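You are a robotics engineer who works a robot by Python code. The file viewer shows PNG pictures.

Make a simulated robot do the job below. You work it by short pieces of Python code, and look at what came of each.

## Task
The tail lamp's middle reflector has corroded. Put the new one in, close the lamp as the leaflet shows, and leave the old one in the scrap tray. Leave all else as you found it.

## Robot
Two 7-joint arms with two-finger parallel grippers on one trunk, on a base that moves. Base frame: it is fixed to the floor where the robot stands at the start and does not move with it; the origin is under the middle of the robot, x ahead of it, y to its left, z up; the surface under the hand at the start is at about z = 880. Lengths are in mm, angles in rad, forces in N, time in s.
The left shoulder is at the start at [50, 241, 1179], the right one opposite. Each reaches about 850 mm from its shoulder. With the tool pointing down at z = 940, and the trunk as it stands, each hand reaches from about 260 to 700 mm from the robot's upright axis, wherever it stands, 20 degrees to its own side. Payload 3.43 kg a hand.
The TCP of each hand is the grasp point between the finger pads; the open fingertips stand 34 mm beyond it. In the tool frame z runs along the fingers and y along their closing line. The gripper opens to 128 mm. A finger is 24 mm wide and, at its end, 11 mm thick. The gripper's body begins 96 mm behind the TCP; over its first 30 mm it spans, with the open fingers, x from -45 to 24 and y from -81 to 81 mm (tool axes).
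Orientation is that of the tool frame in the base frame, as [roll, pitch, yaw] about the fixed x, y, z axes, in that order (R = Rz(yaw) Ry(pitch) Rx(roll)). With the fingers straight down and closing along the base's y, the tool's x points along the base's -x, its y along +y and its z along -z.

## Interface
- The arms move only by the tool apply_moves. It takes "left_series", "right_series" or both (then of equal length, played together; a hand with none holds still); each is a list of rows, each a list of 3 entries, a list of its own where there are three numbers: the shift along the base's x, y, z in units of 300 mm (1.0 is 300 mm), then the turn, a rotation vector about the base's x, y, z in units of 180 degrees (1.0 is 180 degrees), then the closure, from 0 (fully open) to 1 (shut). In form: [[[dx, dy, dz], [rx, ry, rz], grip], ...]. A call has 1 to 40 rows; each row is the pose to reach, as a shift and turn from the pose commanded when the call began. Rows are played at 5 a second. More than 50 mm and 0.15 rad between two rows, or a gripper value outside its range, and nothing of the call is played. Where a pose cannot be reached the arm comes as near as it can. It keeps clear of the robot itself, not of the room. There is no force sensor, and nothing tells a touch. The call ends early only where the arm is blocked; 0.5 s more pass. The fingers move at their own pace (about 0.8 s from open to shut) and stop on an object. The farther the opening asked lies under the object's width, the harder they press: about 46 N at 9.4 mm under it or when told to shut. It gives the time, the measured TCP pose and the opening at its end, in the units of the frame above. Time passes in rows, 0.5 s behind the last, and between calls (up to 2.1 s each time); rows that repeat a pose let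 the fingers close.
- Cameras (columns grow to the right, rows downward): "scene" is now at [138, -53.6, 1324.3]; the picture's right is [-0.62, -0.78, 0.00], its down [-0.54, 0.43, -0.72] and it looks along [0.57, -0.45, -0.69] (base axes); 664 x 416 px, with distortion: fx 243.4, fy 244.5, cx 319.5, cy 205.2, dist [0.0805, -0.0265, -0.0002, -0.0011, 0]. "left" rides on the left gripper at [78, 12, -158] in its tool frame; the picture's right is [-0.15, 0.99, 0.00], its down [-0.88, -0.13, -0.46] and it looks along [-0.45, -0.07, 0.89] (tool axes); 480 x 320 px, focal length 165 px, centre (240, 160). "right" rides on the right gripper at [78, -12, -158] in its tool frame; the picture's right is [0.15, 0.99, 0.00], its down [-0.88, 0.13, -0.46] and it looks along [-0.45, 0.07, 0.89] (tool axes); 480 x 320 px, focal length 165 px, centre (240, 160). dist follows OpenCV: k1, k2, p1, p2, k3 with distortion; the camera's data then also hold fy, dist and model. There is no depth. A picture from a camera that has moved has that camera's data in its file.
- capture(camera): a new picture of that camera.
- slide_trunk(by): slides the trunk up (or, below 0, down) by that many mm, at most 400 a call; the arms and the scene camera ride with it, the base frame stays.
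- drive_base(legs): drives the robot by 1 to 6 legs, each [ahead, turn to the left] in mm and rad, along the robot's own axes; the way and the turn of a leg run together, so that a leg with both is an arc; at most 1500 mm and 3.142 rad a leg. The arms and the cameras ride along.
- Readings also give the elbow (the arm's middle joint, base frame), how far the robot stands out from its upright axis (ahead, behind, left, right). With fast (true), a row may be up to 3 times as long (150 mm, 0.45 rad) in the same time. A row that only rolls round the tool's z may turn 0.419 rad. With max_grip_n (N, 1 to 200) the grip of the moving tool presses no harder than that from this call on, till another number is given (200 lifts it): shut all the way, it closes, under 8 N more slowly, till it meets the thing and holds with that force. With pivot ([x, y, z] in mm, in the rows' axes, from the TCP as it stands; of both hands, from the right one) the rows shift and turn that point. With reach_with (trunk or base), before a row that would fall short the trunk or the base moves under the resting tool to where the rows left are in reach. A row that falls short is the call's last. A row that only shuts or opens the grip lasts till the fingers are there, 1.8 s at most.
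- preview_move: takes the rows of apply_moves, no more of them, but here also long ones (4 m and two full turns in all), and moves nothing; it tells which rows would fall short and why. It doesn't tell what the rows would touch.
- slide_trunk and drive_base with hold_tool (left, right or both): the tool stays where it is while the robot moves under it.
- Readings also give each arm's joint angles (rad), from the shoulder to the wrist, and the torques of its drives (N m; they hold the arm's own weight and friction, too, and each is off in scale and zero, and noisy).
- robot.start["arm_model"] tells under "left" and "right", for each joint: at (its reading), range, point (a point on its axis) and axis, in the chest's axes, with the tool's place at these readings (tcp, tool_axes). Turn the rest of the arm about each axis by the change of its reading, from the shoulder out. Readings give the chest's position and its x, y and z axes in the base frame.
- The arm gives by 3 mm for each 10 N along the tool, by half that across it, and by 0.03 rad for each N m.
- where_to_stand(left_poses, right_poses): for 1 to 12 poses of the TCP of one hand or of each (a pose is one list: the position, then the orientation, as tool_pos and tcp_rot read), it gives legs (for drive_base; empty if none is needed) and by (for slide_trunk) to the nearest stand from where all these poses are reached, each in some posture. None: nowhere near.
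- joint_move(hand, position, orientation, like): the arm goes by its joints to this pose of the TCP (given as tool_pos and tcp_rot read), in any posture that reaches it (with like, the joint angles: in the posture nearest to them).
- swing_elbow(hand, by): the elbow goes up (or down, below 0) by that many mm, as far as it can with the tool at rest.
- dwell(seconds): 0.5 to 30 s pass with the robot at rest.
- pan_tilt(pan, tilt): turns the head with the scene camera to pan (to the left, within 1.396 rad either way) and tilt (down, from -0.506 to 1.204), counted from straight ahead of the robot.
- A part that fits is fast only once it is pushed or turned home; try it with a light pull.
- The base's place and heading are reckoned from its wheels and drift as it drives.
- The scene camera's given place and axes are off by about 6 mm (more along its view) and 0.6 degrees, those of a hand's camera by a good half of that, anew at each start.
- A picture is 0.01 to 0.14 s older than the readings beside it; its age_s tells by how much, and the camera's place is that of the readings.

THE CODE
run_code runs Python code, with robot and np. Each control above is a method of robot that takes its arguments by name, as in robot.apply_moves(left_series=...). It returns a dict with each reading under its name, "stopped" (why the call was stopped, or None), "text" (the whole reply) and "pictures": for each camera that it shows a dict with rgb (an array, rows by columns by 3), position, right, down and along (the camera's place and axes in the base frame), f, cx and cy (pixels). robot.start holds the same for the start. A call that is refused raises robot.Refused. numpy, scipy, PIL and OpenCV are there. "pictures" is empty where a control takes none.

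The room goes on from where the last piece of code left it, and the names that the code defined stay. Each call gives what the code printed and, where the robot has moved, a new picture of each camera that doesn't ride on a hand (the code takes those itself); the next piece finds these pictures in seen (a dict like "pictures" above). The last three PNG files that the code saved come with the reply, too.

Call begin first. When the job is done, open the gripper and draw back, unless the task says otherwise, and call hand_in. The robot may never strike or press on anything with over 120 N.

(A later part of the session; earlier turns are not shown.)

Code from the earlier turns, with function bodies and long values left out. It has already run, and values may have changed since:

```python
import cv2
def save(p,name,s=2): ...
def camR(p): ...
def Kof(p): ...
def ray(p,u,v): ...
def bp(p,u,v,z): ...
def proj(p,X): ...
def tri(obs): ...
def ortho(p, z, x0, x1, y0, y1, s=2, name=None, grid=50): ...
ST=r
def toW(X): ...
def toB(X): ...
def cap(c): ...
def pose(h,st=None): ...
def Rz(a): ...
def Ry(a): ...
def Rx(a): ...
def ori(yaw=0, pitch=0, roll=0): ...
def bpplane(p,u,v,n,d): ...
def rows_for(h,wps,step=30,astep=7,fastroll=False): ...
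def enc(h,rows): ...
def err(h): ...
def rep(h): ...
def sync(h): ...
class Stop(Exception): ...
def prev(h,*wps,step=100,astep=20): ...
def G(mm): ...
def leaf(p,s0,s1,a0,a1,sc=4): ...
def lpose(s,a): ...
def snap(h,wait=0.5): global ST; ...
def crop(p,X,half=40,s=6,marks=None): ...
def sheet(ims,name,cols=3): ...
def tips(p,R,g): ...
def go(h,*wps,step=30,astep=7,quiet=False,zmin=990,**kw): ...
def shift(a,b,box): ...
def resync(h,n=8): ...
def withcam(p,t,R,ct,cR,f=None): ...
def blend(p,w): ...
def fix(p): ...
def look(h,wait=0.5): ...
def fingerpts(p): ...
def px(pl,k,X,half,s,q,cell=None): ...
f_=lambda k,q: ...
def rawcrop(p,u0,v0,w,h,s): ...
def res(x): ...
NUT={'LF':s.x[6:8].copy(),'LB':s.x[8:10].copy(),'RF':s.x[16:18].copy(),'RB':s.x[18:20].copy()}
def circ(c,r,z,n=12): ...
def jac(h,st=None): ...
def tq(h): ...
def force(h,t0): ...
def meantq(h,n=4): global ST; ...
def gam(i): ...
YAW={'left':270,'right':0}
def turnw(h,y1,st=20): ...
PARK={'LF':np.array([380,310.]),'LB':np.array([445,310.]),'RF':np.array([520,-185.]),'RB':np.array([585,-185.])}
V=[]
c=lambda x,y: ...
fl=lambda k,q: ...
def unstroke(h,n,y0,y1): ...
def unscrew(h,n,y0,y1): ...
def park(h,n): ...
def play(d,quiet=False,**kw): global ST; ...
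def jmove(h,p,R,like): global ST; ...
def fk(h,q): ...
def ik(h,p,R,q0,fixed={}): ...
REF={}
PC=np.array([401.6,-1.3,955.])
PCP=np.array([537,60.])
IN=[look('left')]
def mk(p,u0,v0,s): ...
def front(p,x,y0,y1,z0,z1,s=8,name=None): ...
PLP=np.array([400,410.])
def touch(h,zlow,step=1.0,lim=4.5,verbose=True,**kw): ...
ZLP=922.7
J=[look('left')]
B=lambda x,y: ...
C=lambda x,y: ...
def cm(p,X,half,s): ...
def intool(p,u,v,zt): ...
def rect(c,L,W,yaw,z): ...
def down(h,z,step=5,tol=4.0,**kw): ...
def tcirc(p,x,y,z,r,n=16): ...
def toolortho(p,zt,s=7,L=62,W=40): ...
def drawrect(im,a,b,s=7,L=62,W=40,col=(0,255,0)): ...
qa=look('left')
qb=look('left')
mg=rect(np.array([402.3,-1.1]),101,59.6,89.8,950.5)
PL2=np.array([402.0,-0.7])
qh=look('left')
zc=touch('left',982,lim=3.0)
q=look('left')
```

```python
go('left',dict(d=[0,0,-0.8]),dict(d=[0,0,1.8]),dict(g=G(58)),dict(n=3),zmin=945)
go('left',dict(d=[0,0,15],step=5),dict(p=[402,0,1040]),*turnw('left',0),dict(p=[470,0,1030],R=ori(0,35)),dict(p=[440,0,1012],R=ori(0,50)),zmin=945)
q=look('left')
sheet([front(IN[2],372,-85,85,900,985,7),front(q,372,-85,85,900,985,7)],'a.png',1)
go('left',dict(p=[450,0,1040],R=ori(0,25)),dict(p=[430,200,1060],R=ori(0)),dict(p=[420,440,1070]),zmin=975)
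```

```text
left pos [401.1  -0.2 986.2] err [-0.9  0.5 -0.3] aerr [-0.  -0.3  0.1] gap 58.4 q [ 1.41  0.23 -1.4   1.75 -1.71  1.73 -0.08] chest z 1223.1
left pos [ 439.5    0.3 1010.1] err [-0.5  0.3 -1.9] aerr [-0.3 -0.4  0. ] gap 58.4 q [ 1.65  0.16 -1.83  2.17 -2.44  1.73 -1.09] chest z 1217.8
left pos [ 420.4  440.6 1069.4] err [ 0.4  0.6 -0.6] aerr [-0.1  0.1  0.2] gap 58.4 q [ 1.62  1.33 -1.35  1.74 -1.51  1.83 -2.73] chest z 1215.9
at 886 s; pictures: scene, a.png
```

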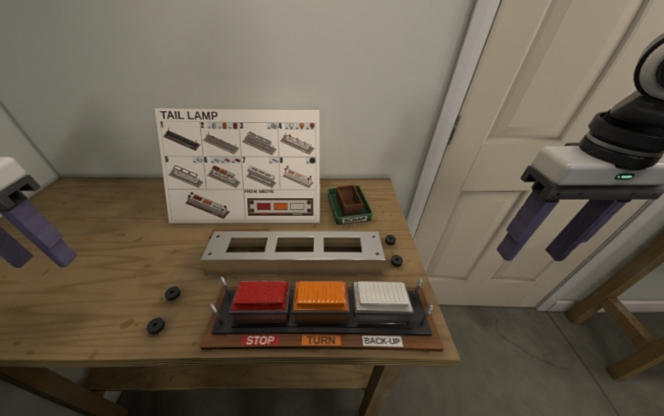

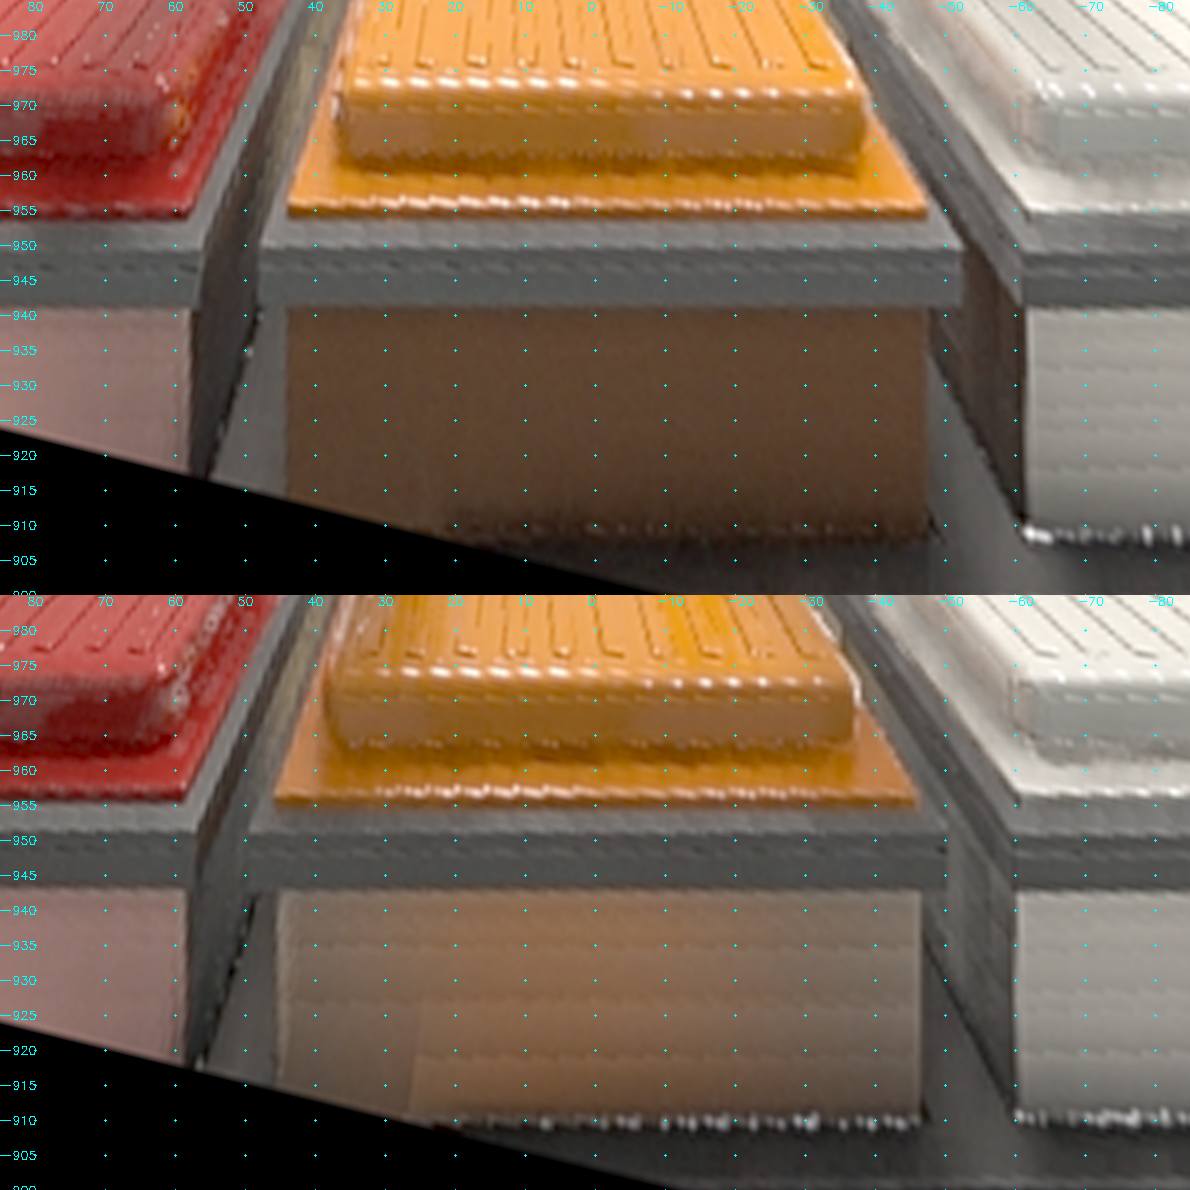

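```python
go('right',dict(p=[480,-150,1080],g=G(106)),*turnw('right',89.7),dict(p=[*PCP,1040]),dict(p=[*PCP,990],step=15),zmin=950)
q=look('right')
mc=np.array([[PCP[0]+a*42,PCP[1]+y,936.5] for a in (-1,1) for y in (-120,-80,-40,0,40)])
sheet([crop(q,[*PCP+[0,-40],936],90,4,np.r_[mc,rect(PCP,86,45,89.7,936.5)])],'a.png',1)
```

```text
right pos [537.5  59.7 990.3] err [ 0.5 -0.3  0.3] aerr [-0.3 -0.1 -0.1] gap 105.5 q [ 1.48 -0.14 -1.35  0.88  1.35 -1.7  -0.57] chest z 1215.9
at 892 s; pictures: scene, a.png
```

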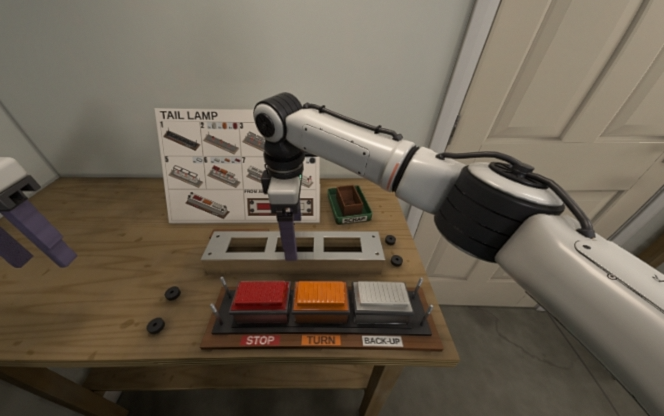

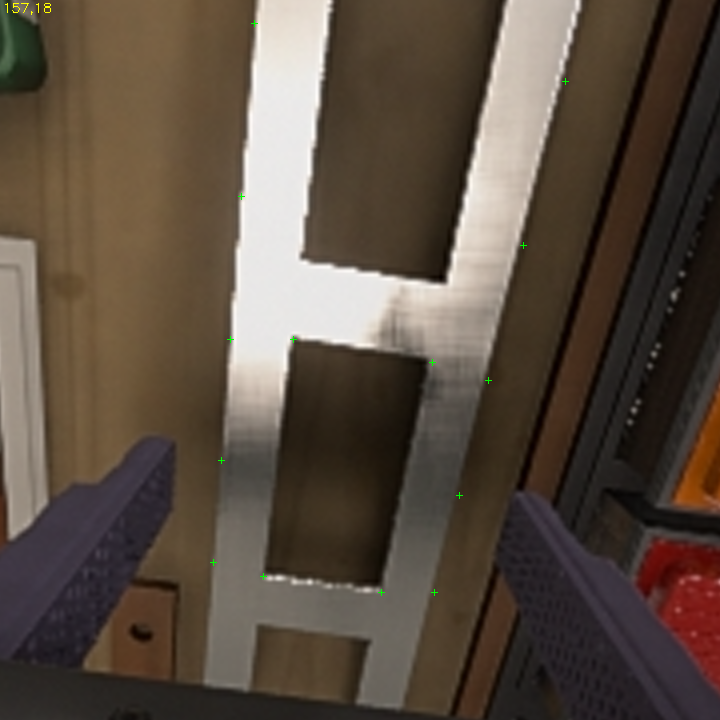

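```python
down('right',933.9)
qa=look('right')
go('right',dict(g=1),dict(n=4),max_grip_n=40,zmin=890); qb=look('right')
go('right',dict(d=[0,0,15],step=4),dict(p=[*PCP,1060],step=15),zmin=890); qc=look('right')
def ecc(a,b,box,mode=cv2.MOTION_TRANSLATION):
    x0,y0,x1,y1=box
    A=cv2.cvtColor(a['rgb'],cv2.COLOR_RGB2GRAY)[y0:y1,x0:x1].astype(np.float32);B=cv2.cvtColor(b['rgb'],cv2.COLOR_RGB2GRAY)[y0:y1,x0:x1].astype(np.float32)
    W=np.eye(2,3,dtype=np.float32); cc,W=cv2.findTransformECC(A,B,W,mode); return np.round(W[:,2],2),round(cc,3)
for box in [(215,80,290,125),(210,170,280,190),(220,0,310,30)]: print(ecc(REF['Cp'],qb,box),ecc(REF['Cp2'],qa,box))
sheet([drawrect(toolortho(p_,-2.5,5,110,50),43,22.5,5,110,50) for p_ in [REF['Cg'],REF['Cup'],qc]],'a.png',3)
```

```text
right pos [537.4  59.9 935.3] err [ 0.4 -0.1  1.4] aerr [-0.3 -0.1 -0.1] gap 105.5 q [ 1.38 -0.14 -1.38  0.86  1.29 -1.61 -0.58] chest z 1215.9
right pos [537.6  59.7 935.2] err [ 0.6 -0.3  1.3] aerr [-0.3 -0.1 -0.1] gap 83.7 q [ 1.38 -0.14 -1.38  0.86  1.29 -1.61 -0.58] chest z 1215.9
right pos [ 536.6   59.3 1061. ] err [-0.4 -0.7  1. ] aerr [-0.3 -0.1 -0. ] gap 83.7 q [ 1.59 -0.17 -1.25  0.84  1.36 -1.82 -0.58] chest z 1216.9
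(array([-0.03, -0.48], dtype=float32), 0.988) (array([ 0.34, -0.47], dtype=float32), 0.986)
(array([0.14, 0.  ], dtype=float32), 0.991) (array([0.55, 0.04], dtype=float32), 0.997)
(array([-0.5 ,  0.17], dtype=float32), 0.986) (array([0.07, 0.08], dtype=float32), 0.999)
at 905 s; pictures: scene, a.png
```

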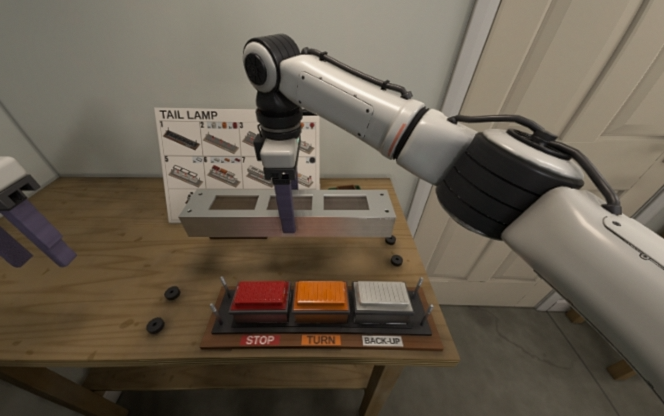

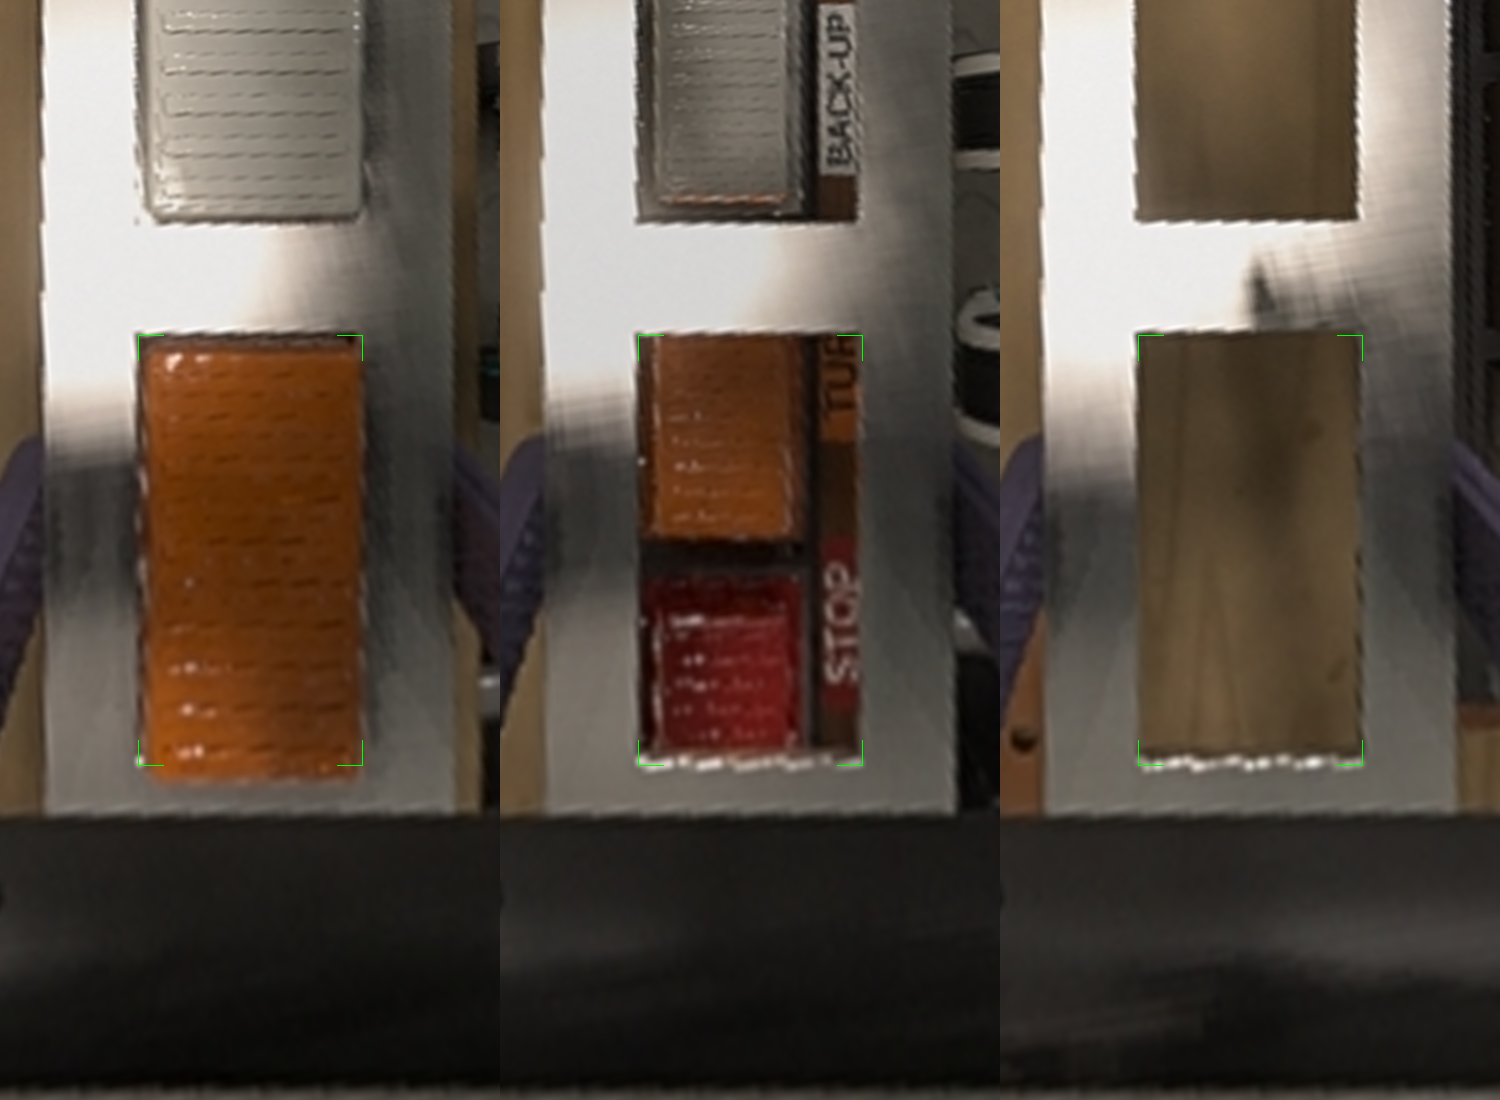

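```python
go('right',dict(p=PC+[0,0,105]),step=15)
q1=look('right')
for box in [(255,30,285,70),(228,120,250,160)]: print(ecc(REF['Cup'],q1,box))
go('right',dict(p=PC+[0,0,80],step=10),zmin=990)
down('right',PC[2]+18,step=6)
q2=look('right')
go('left',dict(p=[476,215,1075],R=ori(0),g=G(58)),dict(p=[476,200,1045]),zmin=1005)
ql=look('left')
st=np.array([[*NUT['LF'],970.5],[*NUT['LB'],970.5]])
s=cap('scene')
sheet([gam(crop(ql,[403,185,975],40,9,st)),gam(rawcrop(q2,200,0,120,190,4))],'a.png',2)
print(ql['position'])
```

```text
right pos [ 401.3   -0.6 1060.6] err [-0.3  0.7  0.6] aerr [-0.3 -0.1 -0.1] gap 83.7 q [ 1.64  0.23 -1.39  1.72  1.66 -1.76 -0.06] chest z 1215.6
(array([-0.15, -0.04], dtype=float32), 0.991)
(array([0.71, 1.03], dtype=float32), 0.978)
right pos [ 402.3   -1.4 1034.3] err [ 0.7 -0.1 -0.7] aerr [-0.3  0.  -0.1] gap 83.7 q [ 1.6   0.24 -1.42  1.73  1.62 -1.72 -0.06] chest z 1215.6
right pos [403.8  -1.1 973.9] err [2.2 0.2 0.9] aerr [-0.3 -0.1 -0.1] gap 83.7 q [ 1.5   0.25 -1.52  1.75  1.51 -1.62 -0.07] chest z 1217.7
left pos [ 476.   200.  1045.2] err [-0.  -0.   0.2] aerr [0.1 0.1 0.1] gap 58.4 q [ 1.59  0.74 -1.4   1.72 -1.53  1.75 -2.15] chest z 1217.7
[ 402.81  211.59 1198.75]
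at 920 s; pictures: scene, a.png
```

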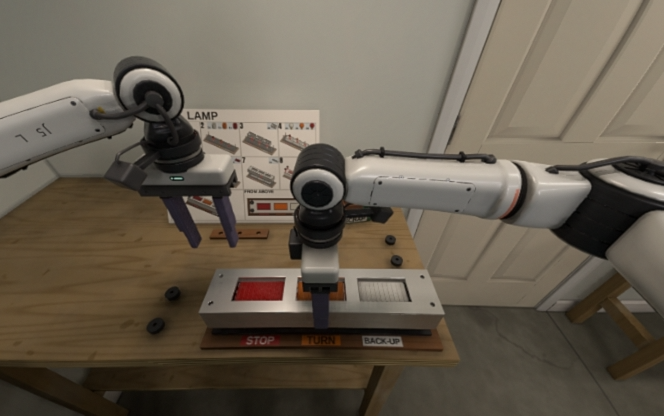

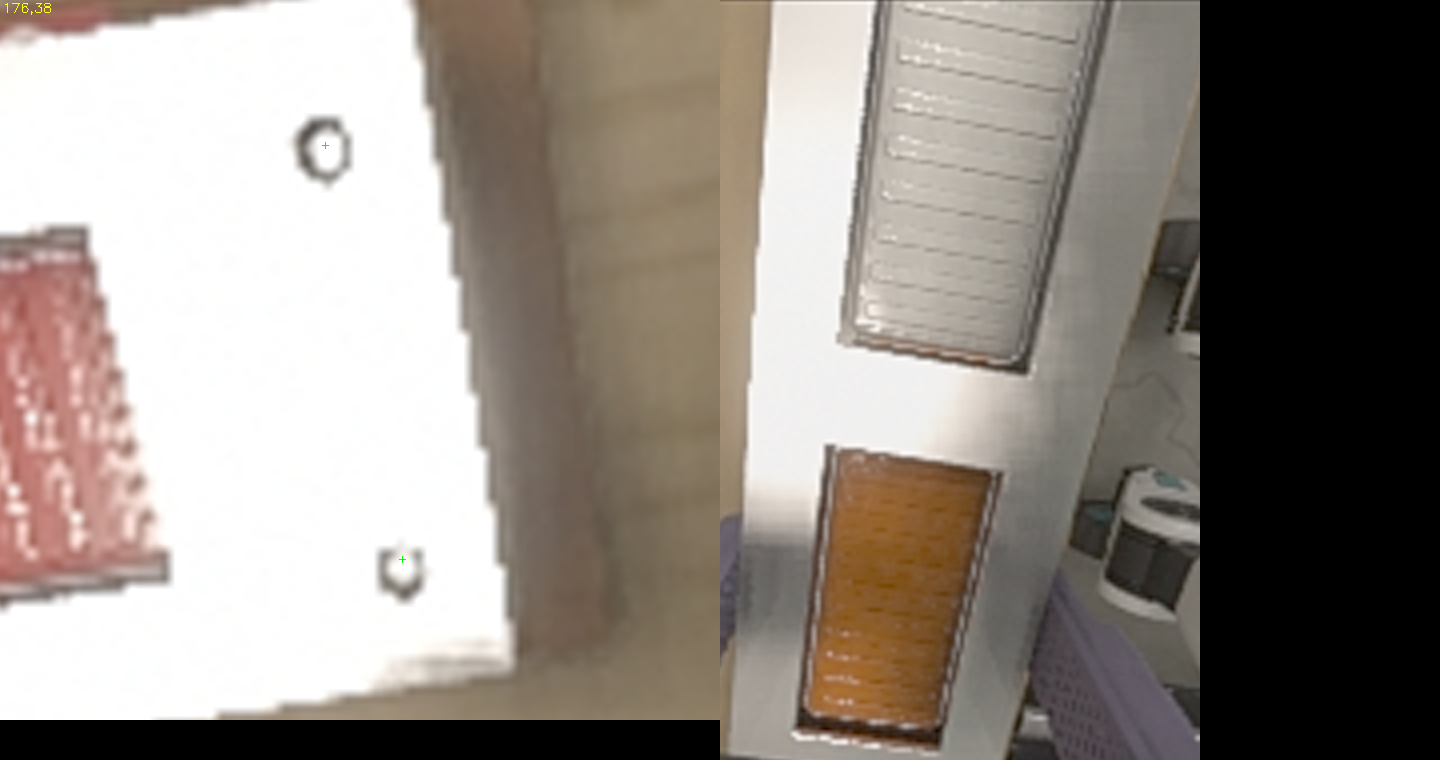

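```python
zc=touch('right',950,lim=4.5); print(zc)
q2=look('right'); ql=look('left')
sheet([gam(crop(ql,[403,185,965],40,9,st)),gam(rawcrop(q2,200,0,120,190,4))],'a.png',2)
```

```text
touch [(972.0, 973.5, -0.2), (971.0, 971.4, 0.1), (970.0, 971.3, -0.4), (969.0, 970.9, -0.4), (968.0, 968.6, -0.4), (967.0, 967.5, 0.4), (966.0, 966.9, -0.3), (965.0, 966.2, -0.6), (964.0, 966.0, -1.1), (963.0, 963.8, -0.3), (962.0, 963.3, -0.0), (961.0, 962.4, -0.1), (960.0, 961.1, -0.6), (959.0, 960.2, -1.0), (958.0, 960.0, -0.0), (957.0, 957.8, 0.2), (956.0, 956.3, -0.6), (955.0, 955.9, -0.2), (954.0, 955.9, -3.1), (953.0, 955.9, -5.4)]
954.9096537463927
at 930 s; pictures: scene, a.png
```

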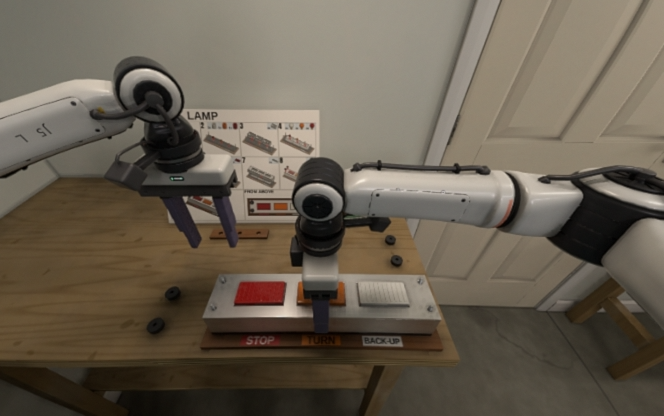

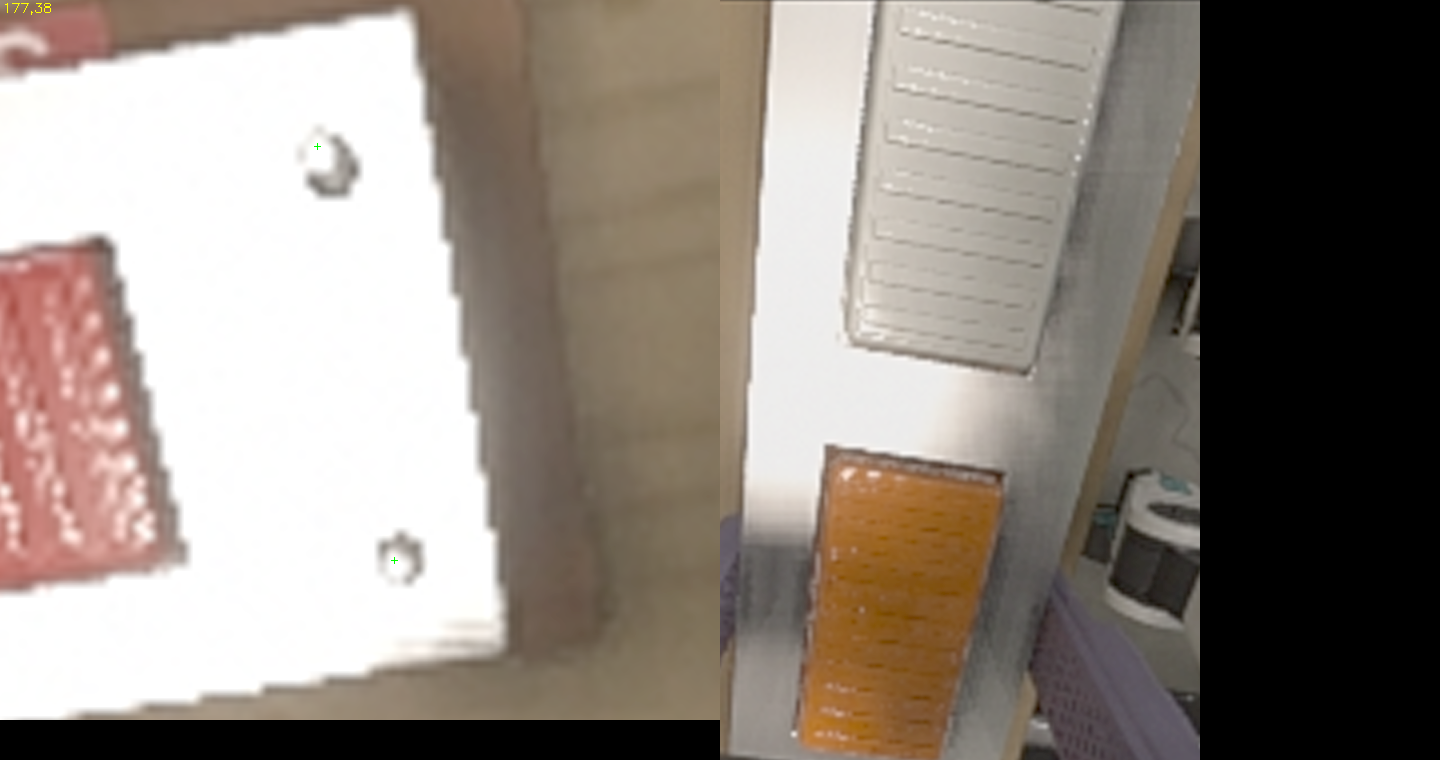

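```python
go('right',dict(p=PC+[0,0,-0.5]),dict(g=G(106)),dict(n=3),zmin=915)
go('right',dict(d=[0,0,50],step=10),dict(d=[0,0,40]),dict(p=[440,-150,1060],g=G(40)),*turnw('right',0),zmin=915)
from scipy import ndimage as ndi
def findnut(p,c,z,r=13):
    """fit the disc's top outline, in a top view at height z, on the sides where the flank does not show"""
    s=6; H=24; im=ortho(p,z,c[0]-H,c[0]+H,c[1]-H,c[1]+H,s,None,grid=0).astype(np.float32); g=im.mean(2)
    m=ndi.binary_fill_holes(g<(np.median(g[ndi.distance_transform_edt(np.pad(np.ones((2*H*s-2,)*2),1))<12])+np.percentile(g,15))/2)
    lab,k=ndi.label(ndi.binary_opening(m,iterations=6)); 
    if k==0: return None
    L=1+np.argmax(ndi.sum(np.ones_like(g),lab,range(1,k+1))); cy,cx=ndi.center_of_mass(lab==L)
    return np.array([c[0]+H-cy/s,c[1]+H-cx/s]),np.sqrt((lab==L).sum()/np.pi)/s
ims=[]
for h,n in [('left','LB'),('left','LF'),('right','RB'),('right','RF')]:
    go(h,dict(p=[*PARK[n],1040],g=G(40)),dict(p=[*PARK[n],950],step=20),zmin=912,quiet=True)
    q=look(h); print(n,PARK[n],findnut(q,PARK[n],895))
    ims.append(gam(crop(q,[*PARK[n],897],25,7,circ(PARK[n],13,897.5))))
    go(h,dict(p=[*PARK[n],1040]),quiet=True)
sheet(ims,'a.png',4)
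```

```text
right pos [401.6  -1.8 956.3] err [ 0.  -0.5  1.8] aerr [-0.3 -0.1 -0.1] gap 105.6 q [ 1.47  0.25 -1.54  1.75  1.47 -1.6  -0.07] chest z 1217.7
right pos [ 438.5 -150.6 1061.7] err [-1.5 -0.6  1.7] aerr [-0.1  0.  -0.2] gap 39.6 q [ 1.65  0.66 -1.42  1.83  1.68 -1.75  1.19] chest z 1219.4
LB [445. 310.] (array([437.04, 314.08]), np.float64(18.861013324692678))
LF [380. 310.] (array([374.39, 314.3 ]), np.float64(18.69053926844882))
RB [ 590. -180.] (array([ 590.53, -175.39]), np.float64(16.571985283795915))
RF [ 525. -180.] (array([ 523.46, -176.55]), np.float64(16.120592304416622))
at 952 s; pictures: scene, a.png
```

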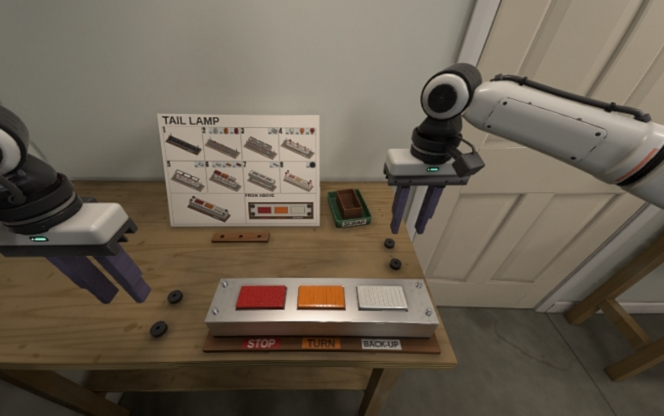

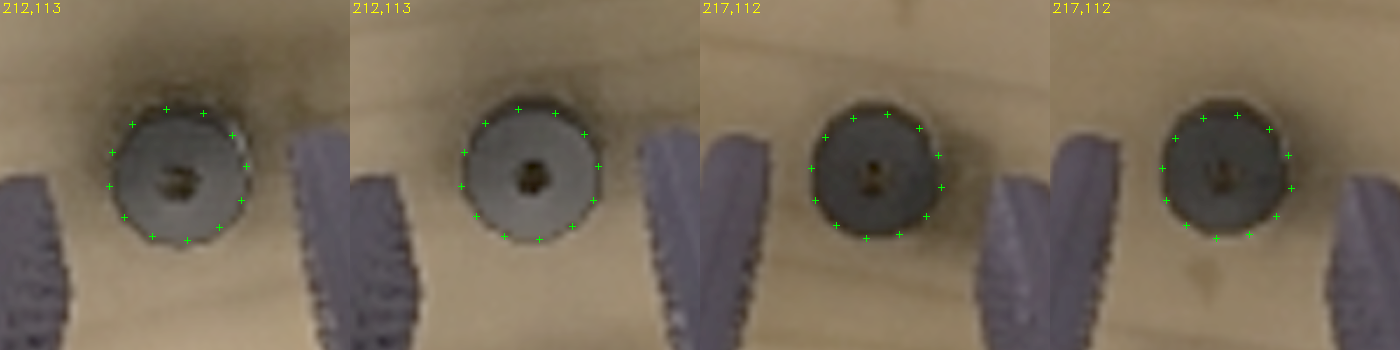

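```python
def picknut(h,n,z=920.0):
    c=PARK[n]
    go(h,dict(p=[*c,1040],g=G(38)),*turnw(h,0),dict(p=[*c,945],step=20),zmin=905,quiet=True)
    down(h,z)
    go(h,dict(g=1),dict(n=3),max_grip_n=12,zmin=880,quiet=True); g1=ST[h+'_finger_gap']
    go(h,dict(g=G(36)),dict(n=2),*turnw(h,90),zmin=880,quiet=True)
    go(h,dict(g=1),dict(n=3),max_grip_n=20,zmin=880,quiet=True); print('gaps',g1,ST[h+'_finger_gap'])
    go(h,dict(d=[0,0,15],step=5),dict(p=[*c,1050],step=25),zmin=880,quiet=True)
def sight(h,n,yaws,z=1050):
    out=[]
    for y in yaws:
        go(h,dict(p=[*NUT[n],z]),*turnw(h,y),quiet=True); out.append(look(h))
    sheet([gam(crop(p,p['T'][0]+p['T'][1][:,2]*50,22,11,np.r_[tcirc(p,0,0,z-970.5,2.5,8),tcirc(p,0,0,22.5,13,12),tcirc(p,0,0,22.5,3.2,8)])) for p in out],'a.png',3)
    return out
picknut('left','LB')
SV=sight('left','LB',[90,180,270])
```

```text
left pos [445.3 309.5 919.2] err [ 0.3 -0.5 -0.8] aerr [-0.3  0.2  0.1] gap 37.6 q [ 1.25  1.06 -1.41  1.83 -1.74  1.5  -2.38] chest z 1231.4
gaps 26.3 25.7
at 975 s; pictures: scene, a.png
```

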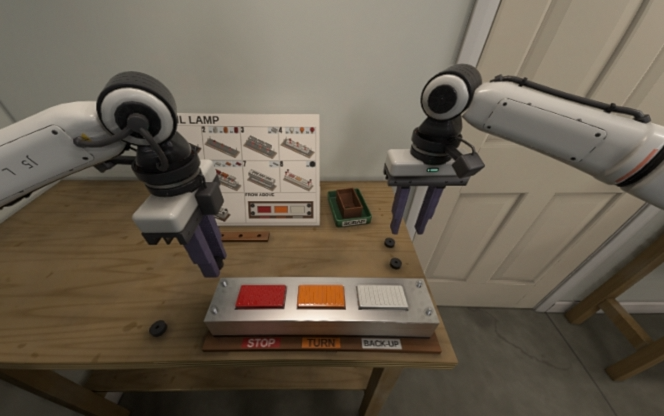

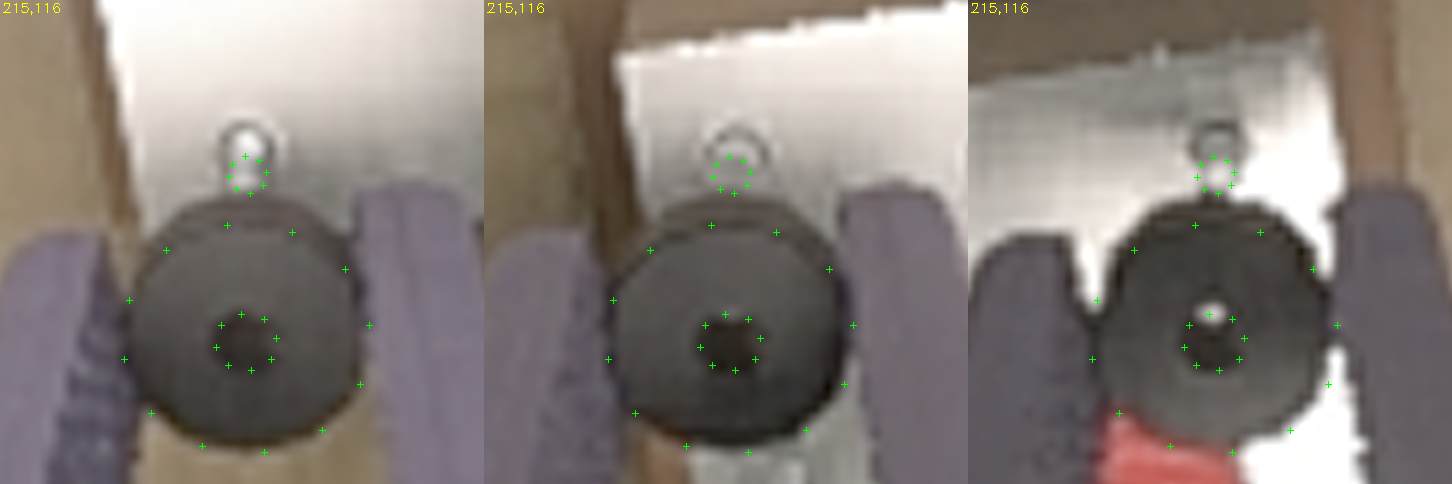

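```python
AIM={'LB':np.array([428.9,184.6])}
go('left',dict(p=[*AIM['LB'],1020],step=10),dict(p=[*AIM['LB'],1012],step=4),zmin=975)
zc=touch('left',993,lim=3.5); print(zc)
q=look('left'); sheet([gam(crop(q,q['T'][0]+[0,0,-25],22,11))],'a.png',1)
```

```text
left pos [ 428.6  183.3 1011.7] err [-0.3 -1.3 -0.3] aerr [-0.2  0.  -0.2] gap 25.7 q [ 1.36  0.77 -1.26  1.94 -1.65  1.78  2.71] chest z 1228.0
touch [(1011.0, 1010.9, -0.7), (1010.0, 1008.4, -1.2), (1009.0, 1007.7, -0.9), (1008.0, 1006.5, -0.7), (1007.0, 1006.5, -0.2), (1006.0, 1006.0, -1.3), (1005.0, 1004.4, -0.8), (1004.0, 1003.0, 0.8), (1003.0, 1002.5, -0.7), (1002.0, 1000.7, -1.3), (1001.0, 1000.7, -1.0), (1000.0, 1000.1, -0.4), (999.0, 1000.1, 0.4), (998.0, 1000.1, -4.3), (997.0, 1000.1, -5.8)]
998.8842137568658
at 984 s; pictures: scene, a.png
```

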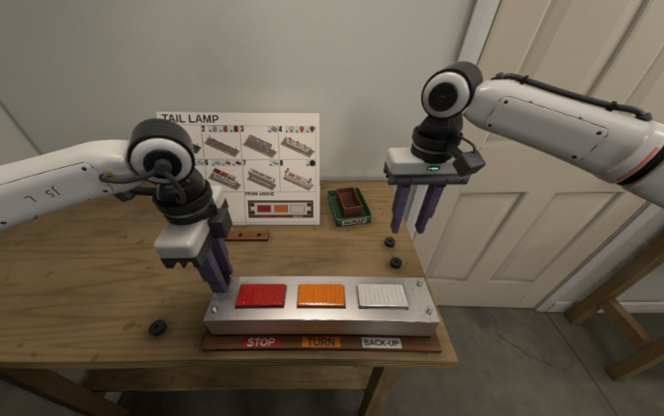

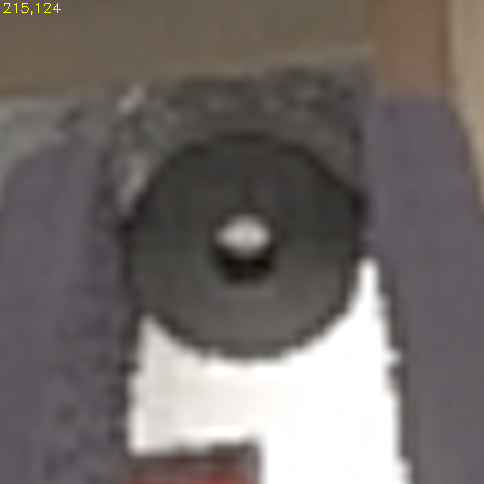

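```python
DONE={}; Z0={}
SG={'left':-1,'right':1}   # sign of the joint 7 torque while tightening
def t7(h,n=1):
    v=[tq(h)[6]]
    for i in range(n-1): v.append(meantq(h,1)[6])
    return float(np.mean(v))
def instroke(h,n,y0,y1,first=False,st=60,base=None,lim=0.3):
    c=AIM[n]; z=Z0[n]-DONE[n]/360
    if not first:
        go(h,dict(p=[*c,z]),dict(g=G(35)),dict(n=2),*turnw(h,y0),quiet=True,zmin=958)
        go(h,dict(g=1),dict(n=3),quiet=True,max_grip_n=20,zmin=958)
    go(h,dict(p=[*c,z-(1.8 if first else 0.8)]),quiet=True,zmin=957)
    log=[]; tight=False; y=y0
    while y>y1:
        yn=max(y1,y-st); w=turnw(h,yn); w[-1]['d']=[0,0,-(y-yn)/360]
        go(h,*w,quiet=True,zmin=956); DONE[n]+=y-yn; y=yn; t=t7(h)
        log.append((int(DONE[n]),round(t,2),round(float(pose(h)[0][2]),1),ST[h+'_finger_gap']))
        if base is not None and SG[h]*(t-base)>lim: tight=True; break
    print(n,log)
    return tight,log
def pulltest(h,n):
    z=Z0[n]-DONE[n]/360; go(h,dict(p=[*AIM[n],z+0.5]),quiet=True,zmin=956); z1=pose(h)[0][2]; t=tq(h)
    go(h,dict(d=[0,0,2.2]),quiet=True); z2=pose(h)[0][2]; F=force(h,t); print('pull',round(z1,1),round(z2,1),F)
    go(h,dict(p=[*AIM[n],z]),quiet=True,zmin=956)
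    return abs(z2-z1)<0.6 and F[2]>2.5
DONE['LB']=0; Z0['LB']=zc
tight,log=instroke('left','LB',270,-30,first=True)
ok=pulltest('left','LB'); print('caught',ok)
if ok:
    base=np.median([l[1] for l in log])
    for i in range(2): tight,log=instroke('left','LB',270,-30,base=base)
q=look('left'); sheet([gam(crop(q,q['T'][0]+[0,0,-25],22,11))],'a.png',1)
```

```text
LB [(60, -0.17, 999.9, 25.7), (120, -0.2, 998.6, 25.7), (180, -0.19, 998.4, 25.7), (240, -0.2, 997.8, 25.6), (300, -0.17, 997.7, 25.6)]
pull 997.7 997.7 [-0.72  0.66  5.47]
caught True
LB [(360, -0.19, 998.6, 24.4), (420, -0.18, 998.0, 24.4), (480, -0.19, 997.8, 24.4), (540, -0.19, 997.6, 24.4), (600, -0.13, 997.7, 24.4)]
LB [(660, -0.13, 997.2, 25.8), (720, -0.11, 997.0, 25.8), (780, -0.19, 996.8, 25.8), (840, -0.17, 994.2, 25.8), (900, -0.2, 994.0, 25.8)]
at 1015 s; pictures: scene, a.png
```

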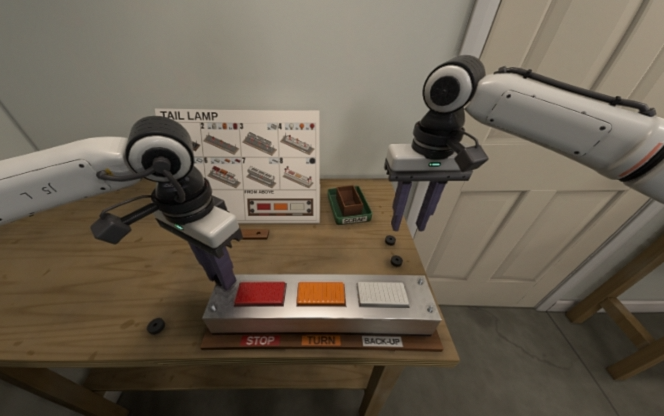

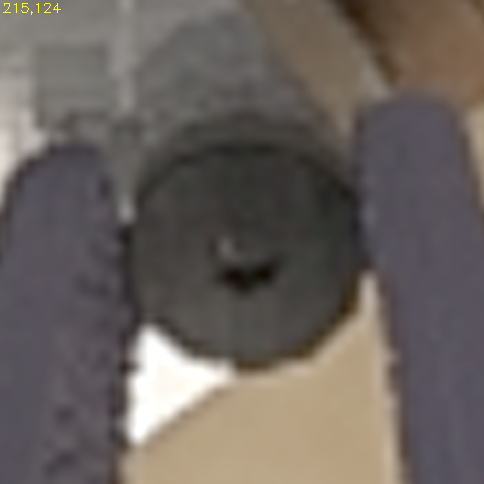

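```python
base=-0.18
for i in range(3):
    tight,log=instroke('left','LB',270,-30,st=15,base=base,lim=0.25)
    if tight: break
print(tight,err('left'))
q=look('left'); sheet([gam(crop(q,q['T'][0]+[0,0,-25],22,11))],'a.png',1)
```

```text
LB [(915, -0.16, 994.1, 25.7), (930, -0.17, 994.1, 25.7), (945, -0.16, 994.0, 25.7), (960, -0.18, 994.0, 25.7), (975, -0.17, 993.9, 25.7), (990, -0.19, 993.9, 25.7), (1005, -0.17, 993.9, 25.7), (1020, -0.17, 993.8, 25.7), (1035, -0.19, 993.8, 25.7), (1050, -0.18, 993.7, 25.7), (1065, -0.18, 993.7, 25.7), (1080, -0.15, 993.3, 25.7), (1095, -0.17, 993.3, 25.7), (1110, -0.16, 993.3, 25.7), (1125, -0.19, 993.2, 25.7), (1140, -0.18, 993.2, 25.7), (1155, -0.18, 993.1, 25.7), (1170, -0.19, 993.1, 25.7), (1185, -0.16, 993.1, 25.7), (1200, -0.19, 993.0, 25.7)]
LB [(1215, -0.16, 995.9, 24.2), (1230, -0.19, 995.9, 24.2), (1245, -0.16, 995.9, 24.2), (1260, -0.16, 996.1, 24.3), (1275, -0.2, 996.1, 24.5), (1290, -0.18, 996.0, 24.5), (1305, -0.18, 994.8, 24.4), (1320, -0.18, 994.8, 24.4), (1335, -0.18, 994.7, 24.4), (1350, -0.18, 995.3, 24.4), (1365, -0.15, 995.2, 24.4), (1380, -0.22, 995.2, 24.4), (1395, -0.2, 994.7, 24.4), (1410, -0.18, 994.7, 24.4), (1425, -0.18, 994.6, 24.4), (1440, -0.18, 994.6, 24.4), (1455, -0.18, 994.8, 24.4), (1470, -0.16, 994.7, 24.4), (1485, -0.22, 994.7, 24.4), (1500, -0.21, 994.8, 24.4)]
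LB [(1515, -0.21, 995.4, 25.9), (1530, -0.2, 995.4, 25.9), (1545, -0.21, 995.4, 25.9), (1560, -0.18, 995.3, 25.9), (1575, -0.21, 995.3, 25.9), (1590, -0.22, 995.2, 25.9), (1605, -0.21, 995.2, 25.9), (1620, -0.24, 995.2, 25.9), (1635, -0.25, 995.1, 25.9), (1650, -0.19, 995.1, 25.9), (1665, -0.23, 995.0, 25.9), (1680, -0.24, 995.0, 25.9), (1695, -0.22, 995.0, 25.9), (1710, -0.29, 994.6, 25.9), (1725, -0.27, 994.6, 25.9), (1740, -0.3, 994.6, 26.0), (1755, -0.25, 994.4, 26.1), (1770, -0.15, 994.7, 24.7), (1785, -0.31, 994.7, 24.4), (1800, -0.38, 994.7, 24.4)]
False (array([-0.92,  0.14,  1.62]), array([-0.08,  0.05,  0.63]))
at 1070 s; pictures: scene, a.png
```

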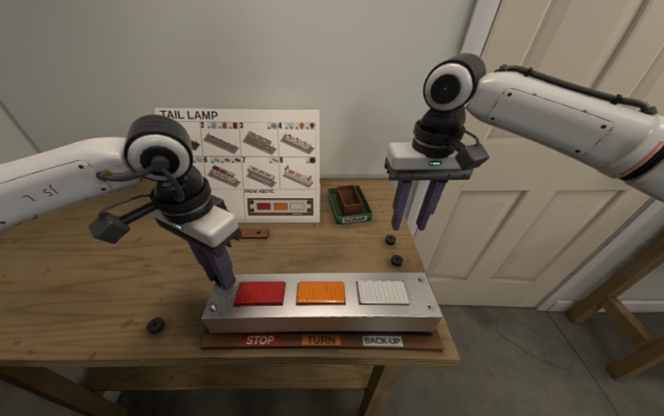

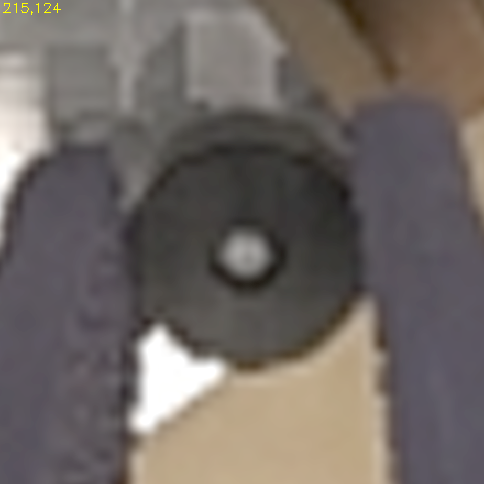

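```python
h='left'; n='LB'; c=AIM[n]
go(h,dict(p=[*c,994.5]),dict(g=G(35)),dict(n=2),*turnw(h,120),quiet=True,zmin=958)
go(h,*turnw(h,110),quiet=True,zmin=958); b0=t7(h,3); print('free',b0)
go(h,*turnw(h,90),dict(g=1),dict(n=3),quiet=True,max_grip_n=20,zmin=958); print(ST['left_finger_gap'])
ims=[]
for y in range(84,20,-6):
    go(h,*turnw(h,y),quiet=True,zmin=956); t=t7(h,2); print(y,round(t-b0,2),ST['left_finger_gap'],np.round(err(h)[1],2),round(pose(h)[0][2],1))
    if b0-t>0.33: break
```

```text
free -0.13333333333333333
26.0
84 -0.15 26.2 [ 0.04 -0.21  0.36] 995.7
78 -0.11 25.9 [ 0.13 -0.24  0.4 ] 995.7
72 -0.04 25.7 [ 0.05 -0.23  0.38] 995.7
66 0.03 24.8 [ 0.02 -0.23  0.14] 995.7
60 -0.01 24.2 [-0.05 -0.21  0.24] 995.7
54 -0.19 24.2 [-0.17 -0.13  0.51] 995.7
48 -0.28 24.9 [-0.18 -0.12  0.55] 996.4
42 -0.32 25.5 [-0.07 -0.14  0.59] 996.3
36 -0.22 25.9 [-0.02 -0.23  0.29] 996.3
30 -0.18 26.1 [-0.1  -0.12  0.56] 996.3
24 -0.1 26.1 [-0.22 -0.16  0.37] 996.3
at 1089 s; pictures: scene
```

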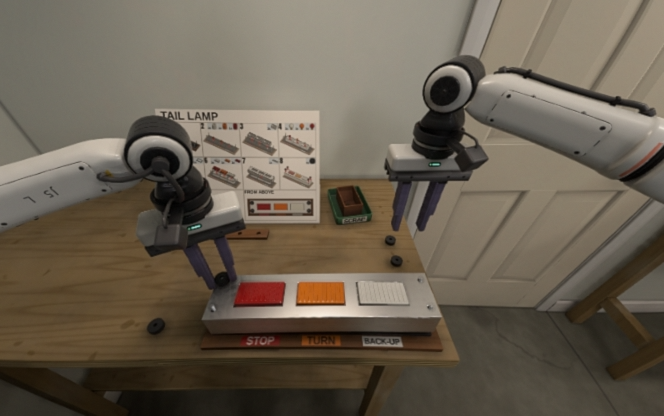

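```python
go('left',dict(g=G(36)),dict(n=3),dict(d=[0,0,15],step=5),dict(p=[*c,1050]),*turnw('left',0),zmin=958)
go('left',dict(p=[450,250,1070],g=G(60)),dict(p=[520,260,1080],R=ori(0,62)),dict(p=[520,230,1045],step=15),dict(p=[520,230,1030],step=8),zmin=985)
V2=look('left')
go('left',dict(d=[0,30,50]),dict(p=[450,250,1070],R=ori(0,0)))
def sideview(p,c,s=14,z0=950,z1=982,W=24):
    d=np.r_[c-p['position'][:2],0]; d/=np.linalg.norm(d); e=np.array([d[1],-d[0],0])
    zs=np.arange(z1,z0,-1/s); us=np.arange(-W,W,1/s); U,Z=np.meshgrid(us,zs)
    X=np.r_[c,0]+U.reshape(-1,1)*e+Z.reshape(-1,1)*np.array([0,0,1.])
    uv=proj(p,X).astype(np.float32); im=np.ascontiguousarray(gam(cv2.remap(p['rgb'],uv[:,0].reshape(U.shape),uv[:,1].reshape(U.shape),cv2.INTER_CUBIC)))
    for z in range(z0,z1,2): cv2.line(im,(0,int((z1-z)*s)),(8,int((z1-z)*s)),(0,255,255),1); cv2.putText(im,str(z),(10,int((z1-z)*s)+4),0,0.35,(0,255,255),1)
    return im
sheet([gam(rawcrop(p_,60,0,115,80,6)) for p_ in [V[1],V2]]+[sideview(p_,NUT['LB']) for p_ in [V[1],V2]],'a.png',2)
```

```text
left pos [ 429.4  184.  1052.9] err [ 0.5 -0.6  2.9] aerr [ 0.1 -0.2  0.1] gap 36.2 q [ 1.5   0.76 -1.26  1.92 -1.53  1.84 -1.98] chest z 1219.1
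STOPPED None
clock: 1096.3
left_tool_pos: [845.9, -352.0, 1043.1]
left_tcp_rot: [-3.133, 1.077, 1.362]
left_finger_gap: 59.9
left_joint angles: [1.269, 1.114, -1.482, 2.381, -2.857, 1.283, -1.691]
left_joint torques: [8.89, 1.74, 4.8, 0.88, -1.0, -0.16, -0.07]
left_elbow: [1186.2, -100.6, 1167.4]
left hand out of reach, approached as far as the arm can: row 17 (row 17: joint 5 at its end (1 is at the shoulder); short by 5.0 mm and 0.0 rad)
right_tool_pos: [443.7, -272.1, 1036.9]
right_tcp_rot: [-3.141, -0.002, 1.36]
right_finger_gap: 39.6
right_joint angles: [1.573, 0.586, -1.381, 1.475, 1.555, -1.763, 0.888]
right_joint torques: [12.73, -0.03, 6.22, 0.71, -0.03, 0.08, -0.2]
right_elbow: [276.4, -32.0, 1215.5]
left joints allow a turn about the tool's z of: [1.745, -4.712]
trunk travel left (down, up): [-388.0, 13.0]
robot x, y, heading: [731.0, 200.1, -1.781]
stands out: [568.0, 280.0, 569.0, 464.0]
chest position: [730.6, 199.6, 1213.6]
chest axes: [[-0.2086, -0.978, 0.0001], [0.978, -0.2086, -0.0002], [0.0002, 0.0, 1.0]]
head pan, tilt: [0.002, 0.7]
left pos [ 520.3  229.8 1043.1] err [ 0.3 -0.2 13.1] aerr [-0.2  0.3 -0.4] gap 59.9 q [ 1.27  1.11 -1.48  2.38 -2.86  1.28 -1.69] chest z 1213.6
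Traceback (most recent call last):
  File "code99", line 3, in <module>
    go('left',dict(p=[450,250,1070],g=G(60)),dict(p=[520,260,1080],R=ori(0,62)),dict(p=[520,230,1045],step=15),dict(p=[520,230,1030],step=8),zmin=985)
    ~~^^^^^^^^^^^^^^^^^^^^^^^^^^^^^^^^^^^^^^^^^^^^^^^^^^^^^^^^^^^^^^^^^^^^^^^^^^^^^^^^^^^^^^^^^^^^^^^^^^^^^^^^^^^^^^^^^^^^^^^^^^^^^^^^^^^^^^^^^^^^^^^^
  File "code12", line 10, in go
    return play({h:rows},quiet=quiet,**kw)
  File "code34", line 15, in play
    raise Stop(r['stopped'])
Stop: None
at 1096 s; pictures: scene
```

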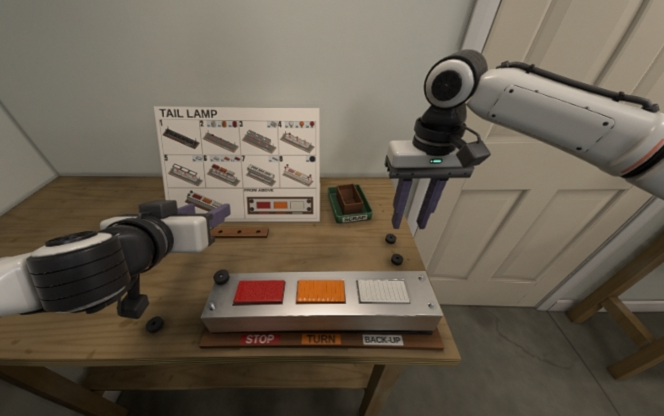

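```python
V2=look('left')
go('left',dict(d=[0,30,40]),dict(p=[450,250,1080],R=ori(0,0))); YAW['left']=0
resync('left',16)
def sideview(p,c,s=14,z0=950,z1=982,W=24):
    d=np.r_[c-p['position'][:2],0]; d/=np.linalg.norm(d); e=np.array([d[1],-d[0],0])
    zs=np.arange(z1,z0,-1/s); us=np.arange(-W,W,1/s); U,Z=np.meshgrid(us,zs)
    X=np.r_[c,0]+U.reshape(-1,1)*e+Z.reshape(-1,1)*np.array([0,0,1.])
    uv=proj(p,X).astype(np.float32); im=np.ascontiguousarray(gam(cv2.remap(p['rgb'],uv[:,0].reshape(U.shape),uv[:,1].reshape(U.shape),cv2.INTER_CUBIC)))
    for z in range(z0,z1,2): cv2.line(im,(0,int((z1-z)*s)),(8,int((z1-z)*s)),(0,255,255),1); cv2.putText(im,str(z),(10,int((z1-z)*s)+4),0,0.35,(0,255,255),1)
    return im
sheet([gam(rawcrop(p_,60,0,115,80,6)) for p_ in [V[1],V2]]+[sideview(p_,NUT['LB']) for p_ in [V[1],V2]],'a.png',2)
```

```text
left pos [ 450.   250.5 1081.8] err [0.  0.5 1.8] aerr [0.2 0.1 0.1] gap 59.9 q [ 1.62  0.88 -1.3   1.81 -1.47  1.87 -2.2 ] chest z 1213.6
resync [-0.33 -0.65  0.95] [0.72 0.74 0.69] [ 0.16 -0.17  0.04] [0.04 0.   0.05]
at 1108 s; pictures: scene, a.png
```

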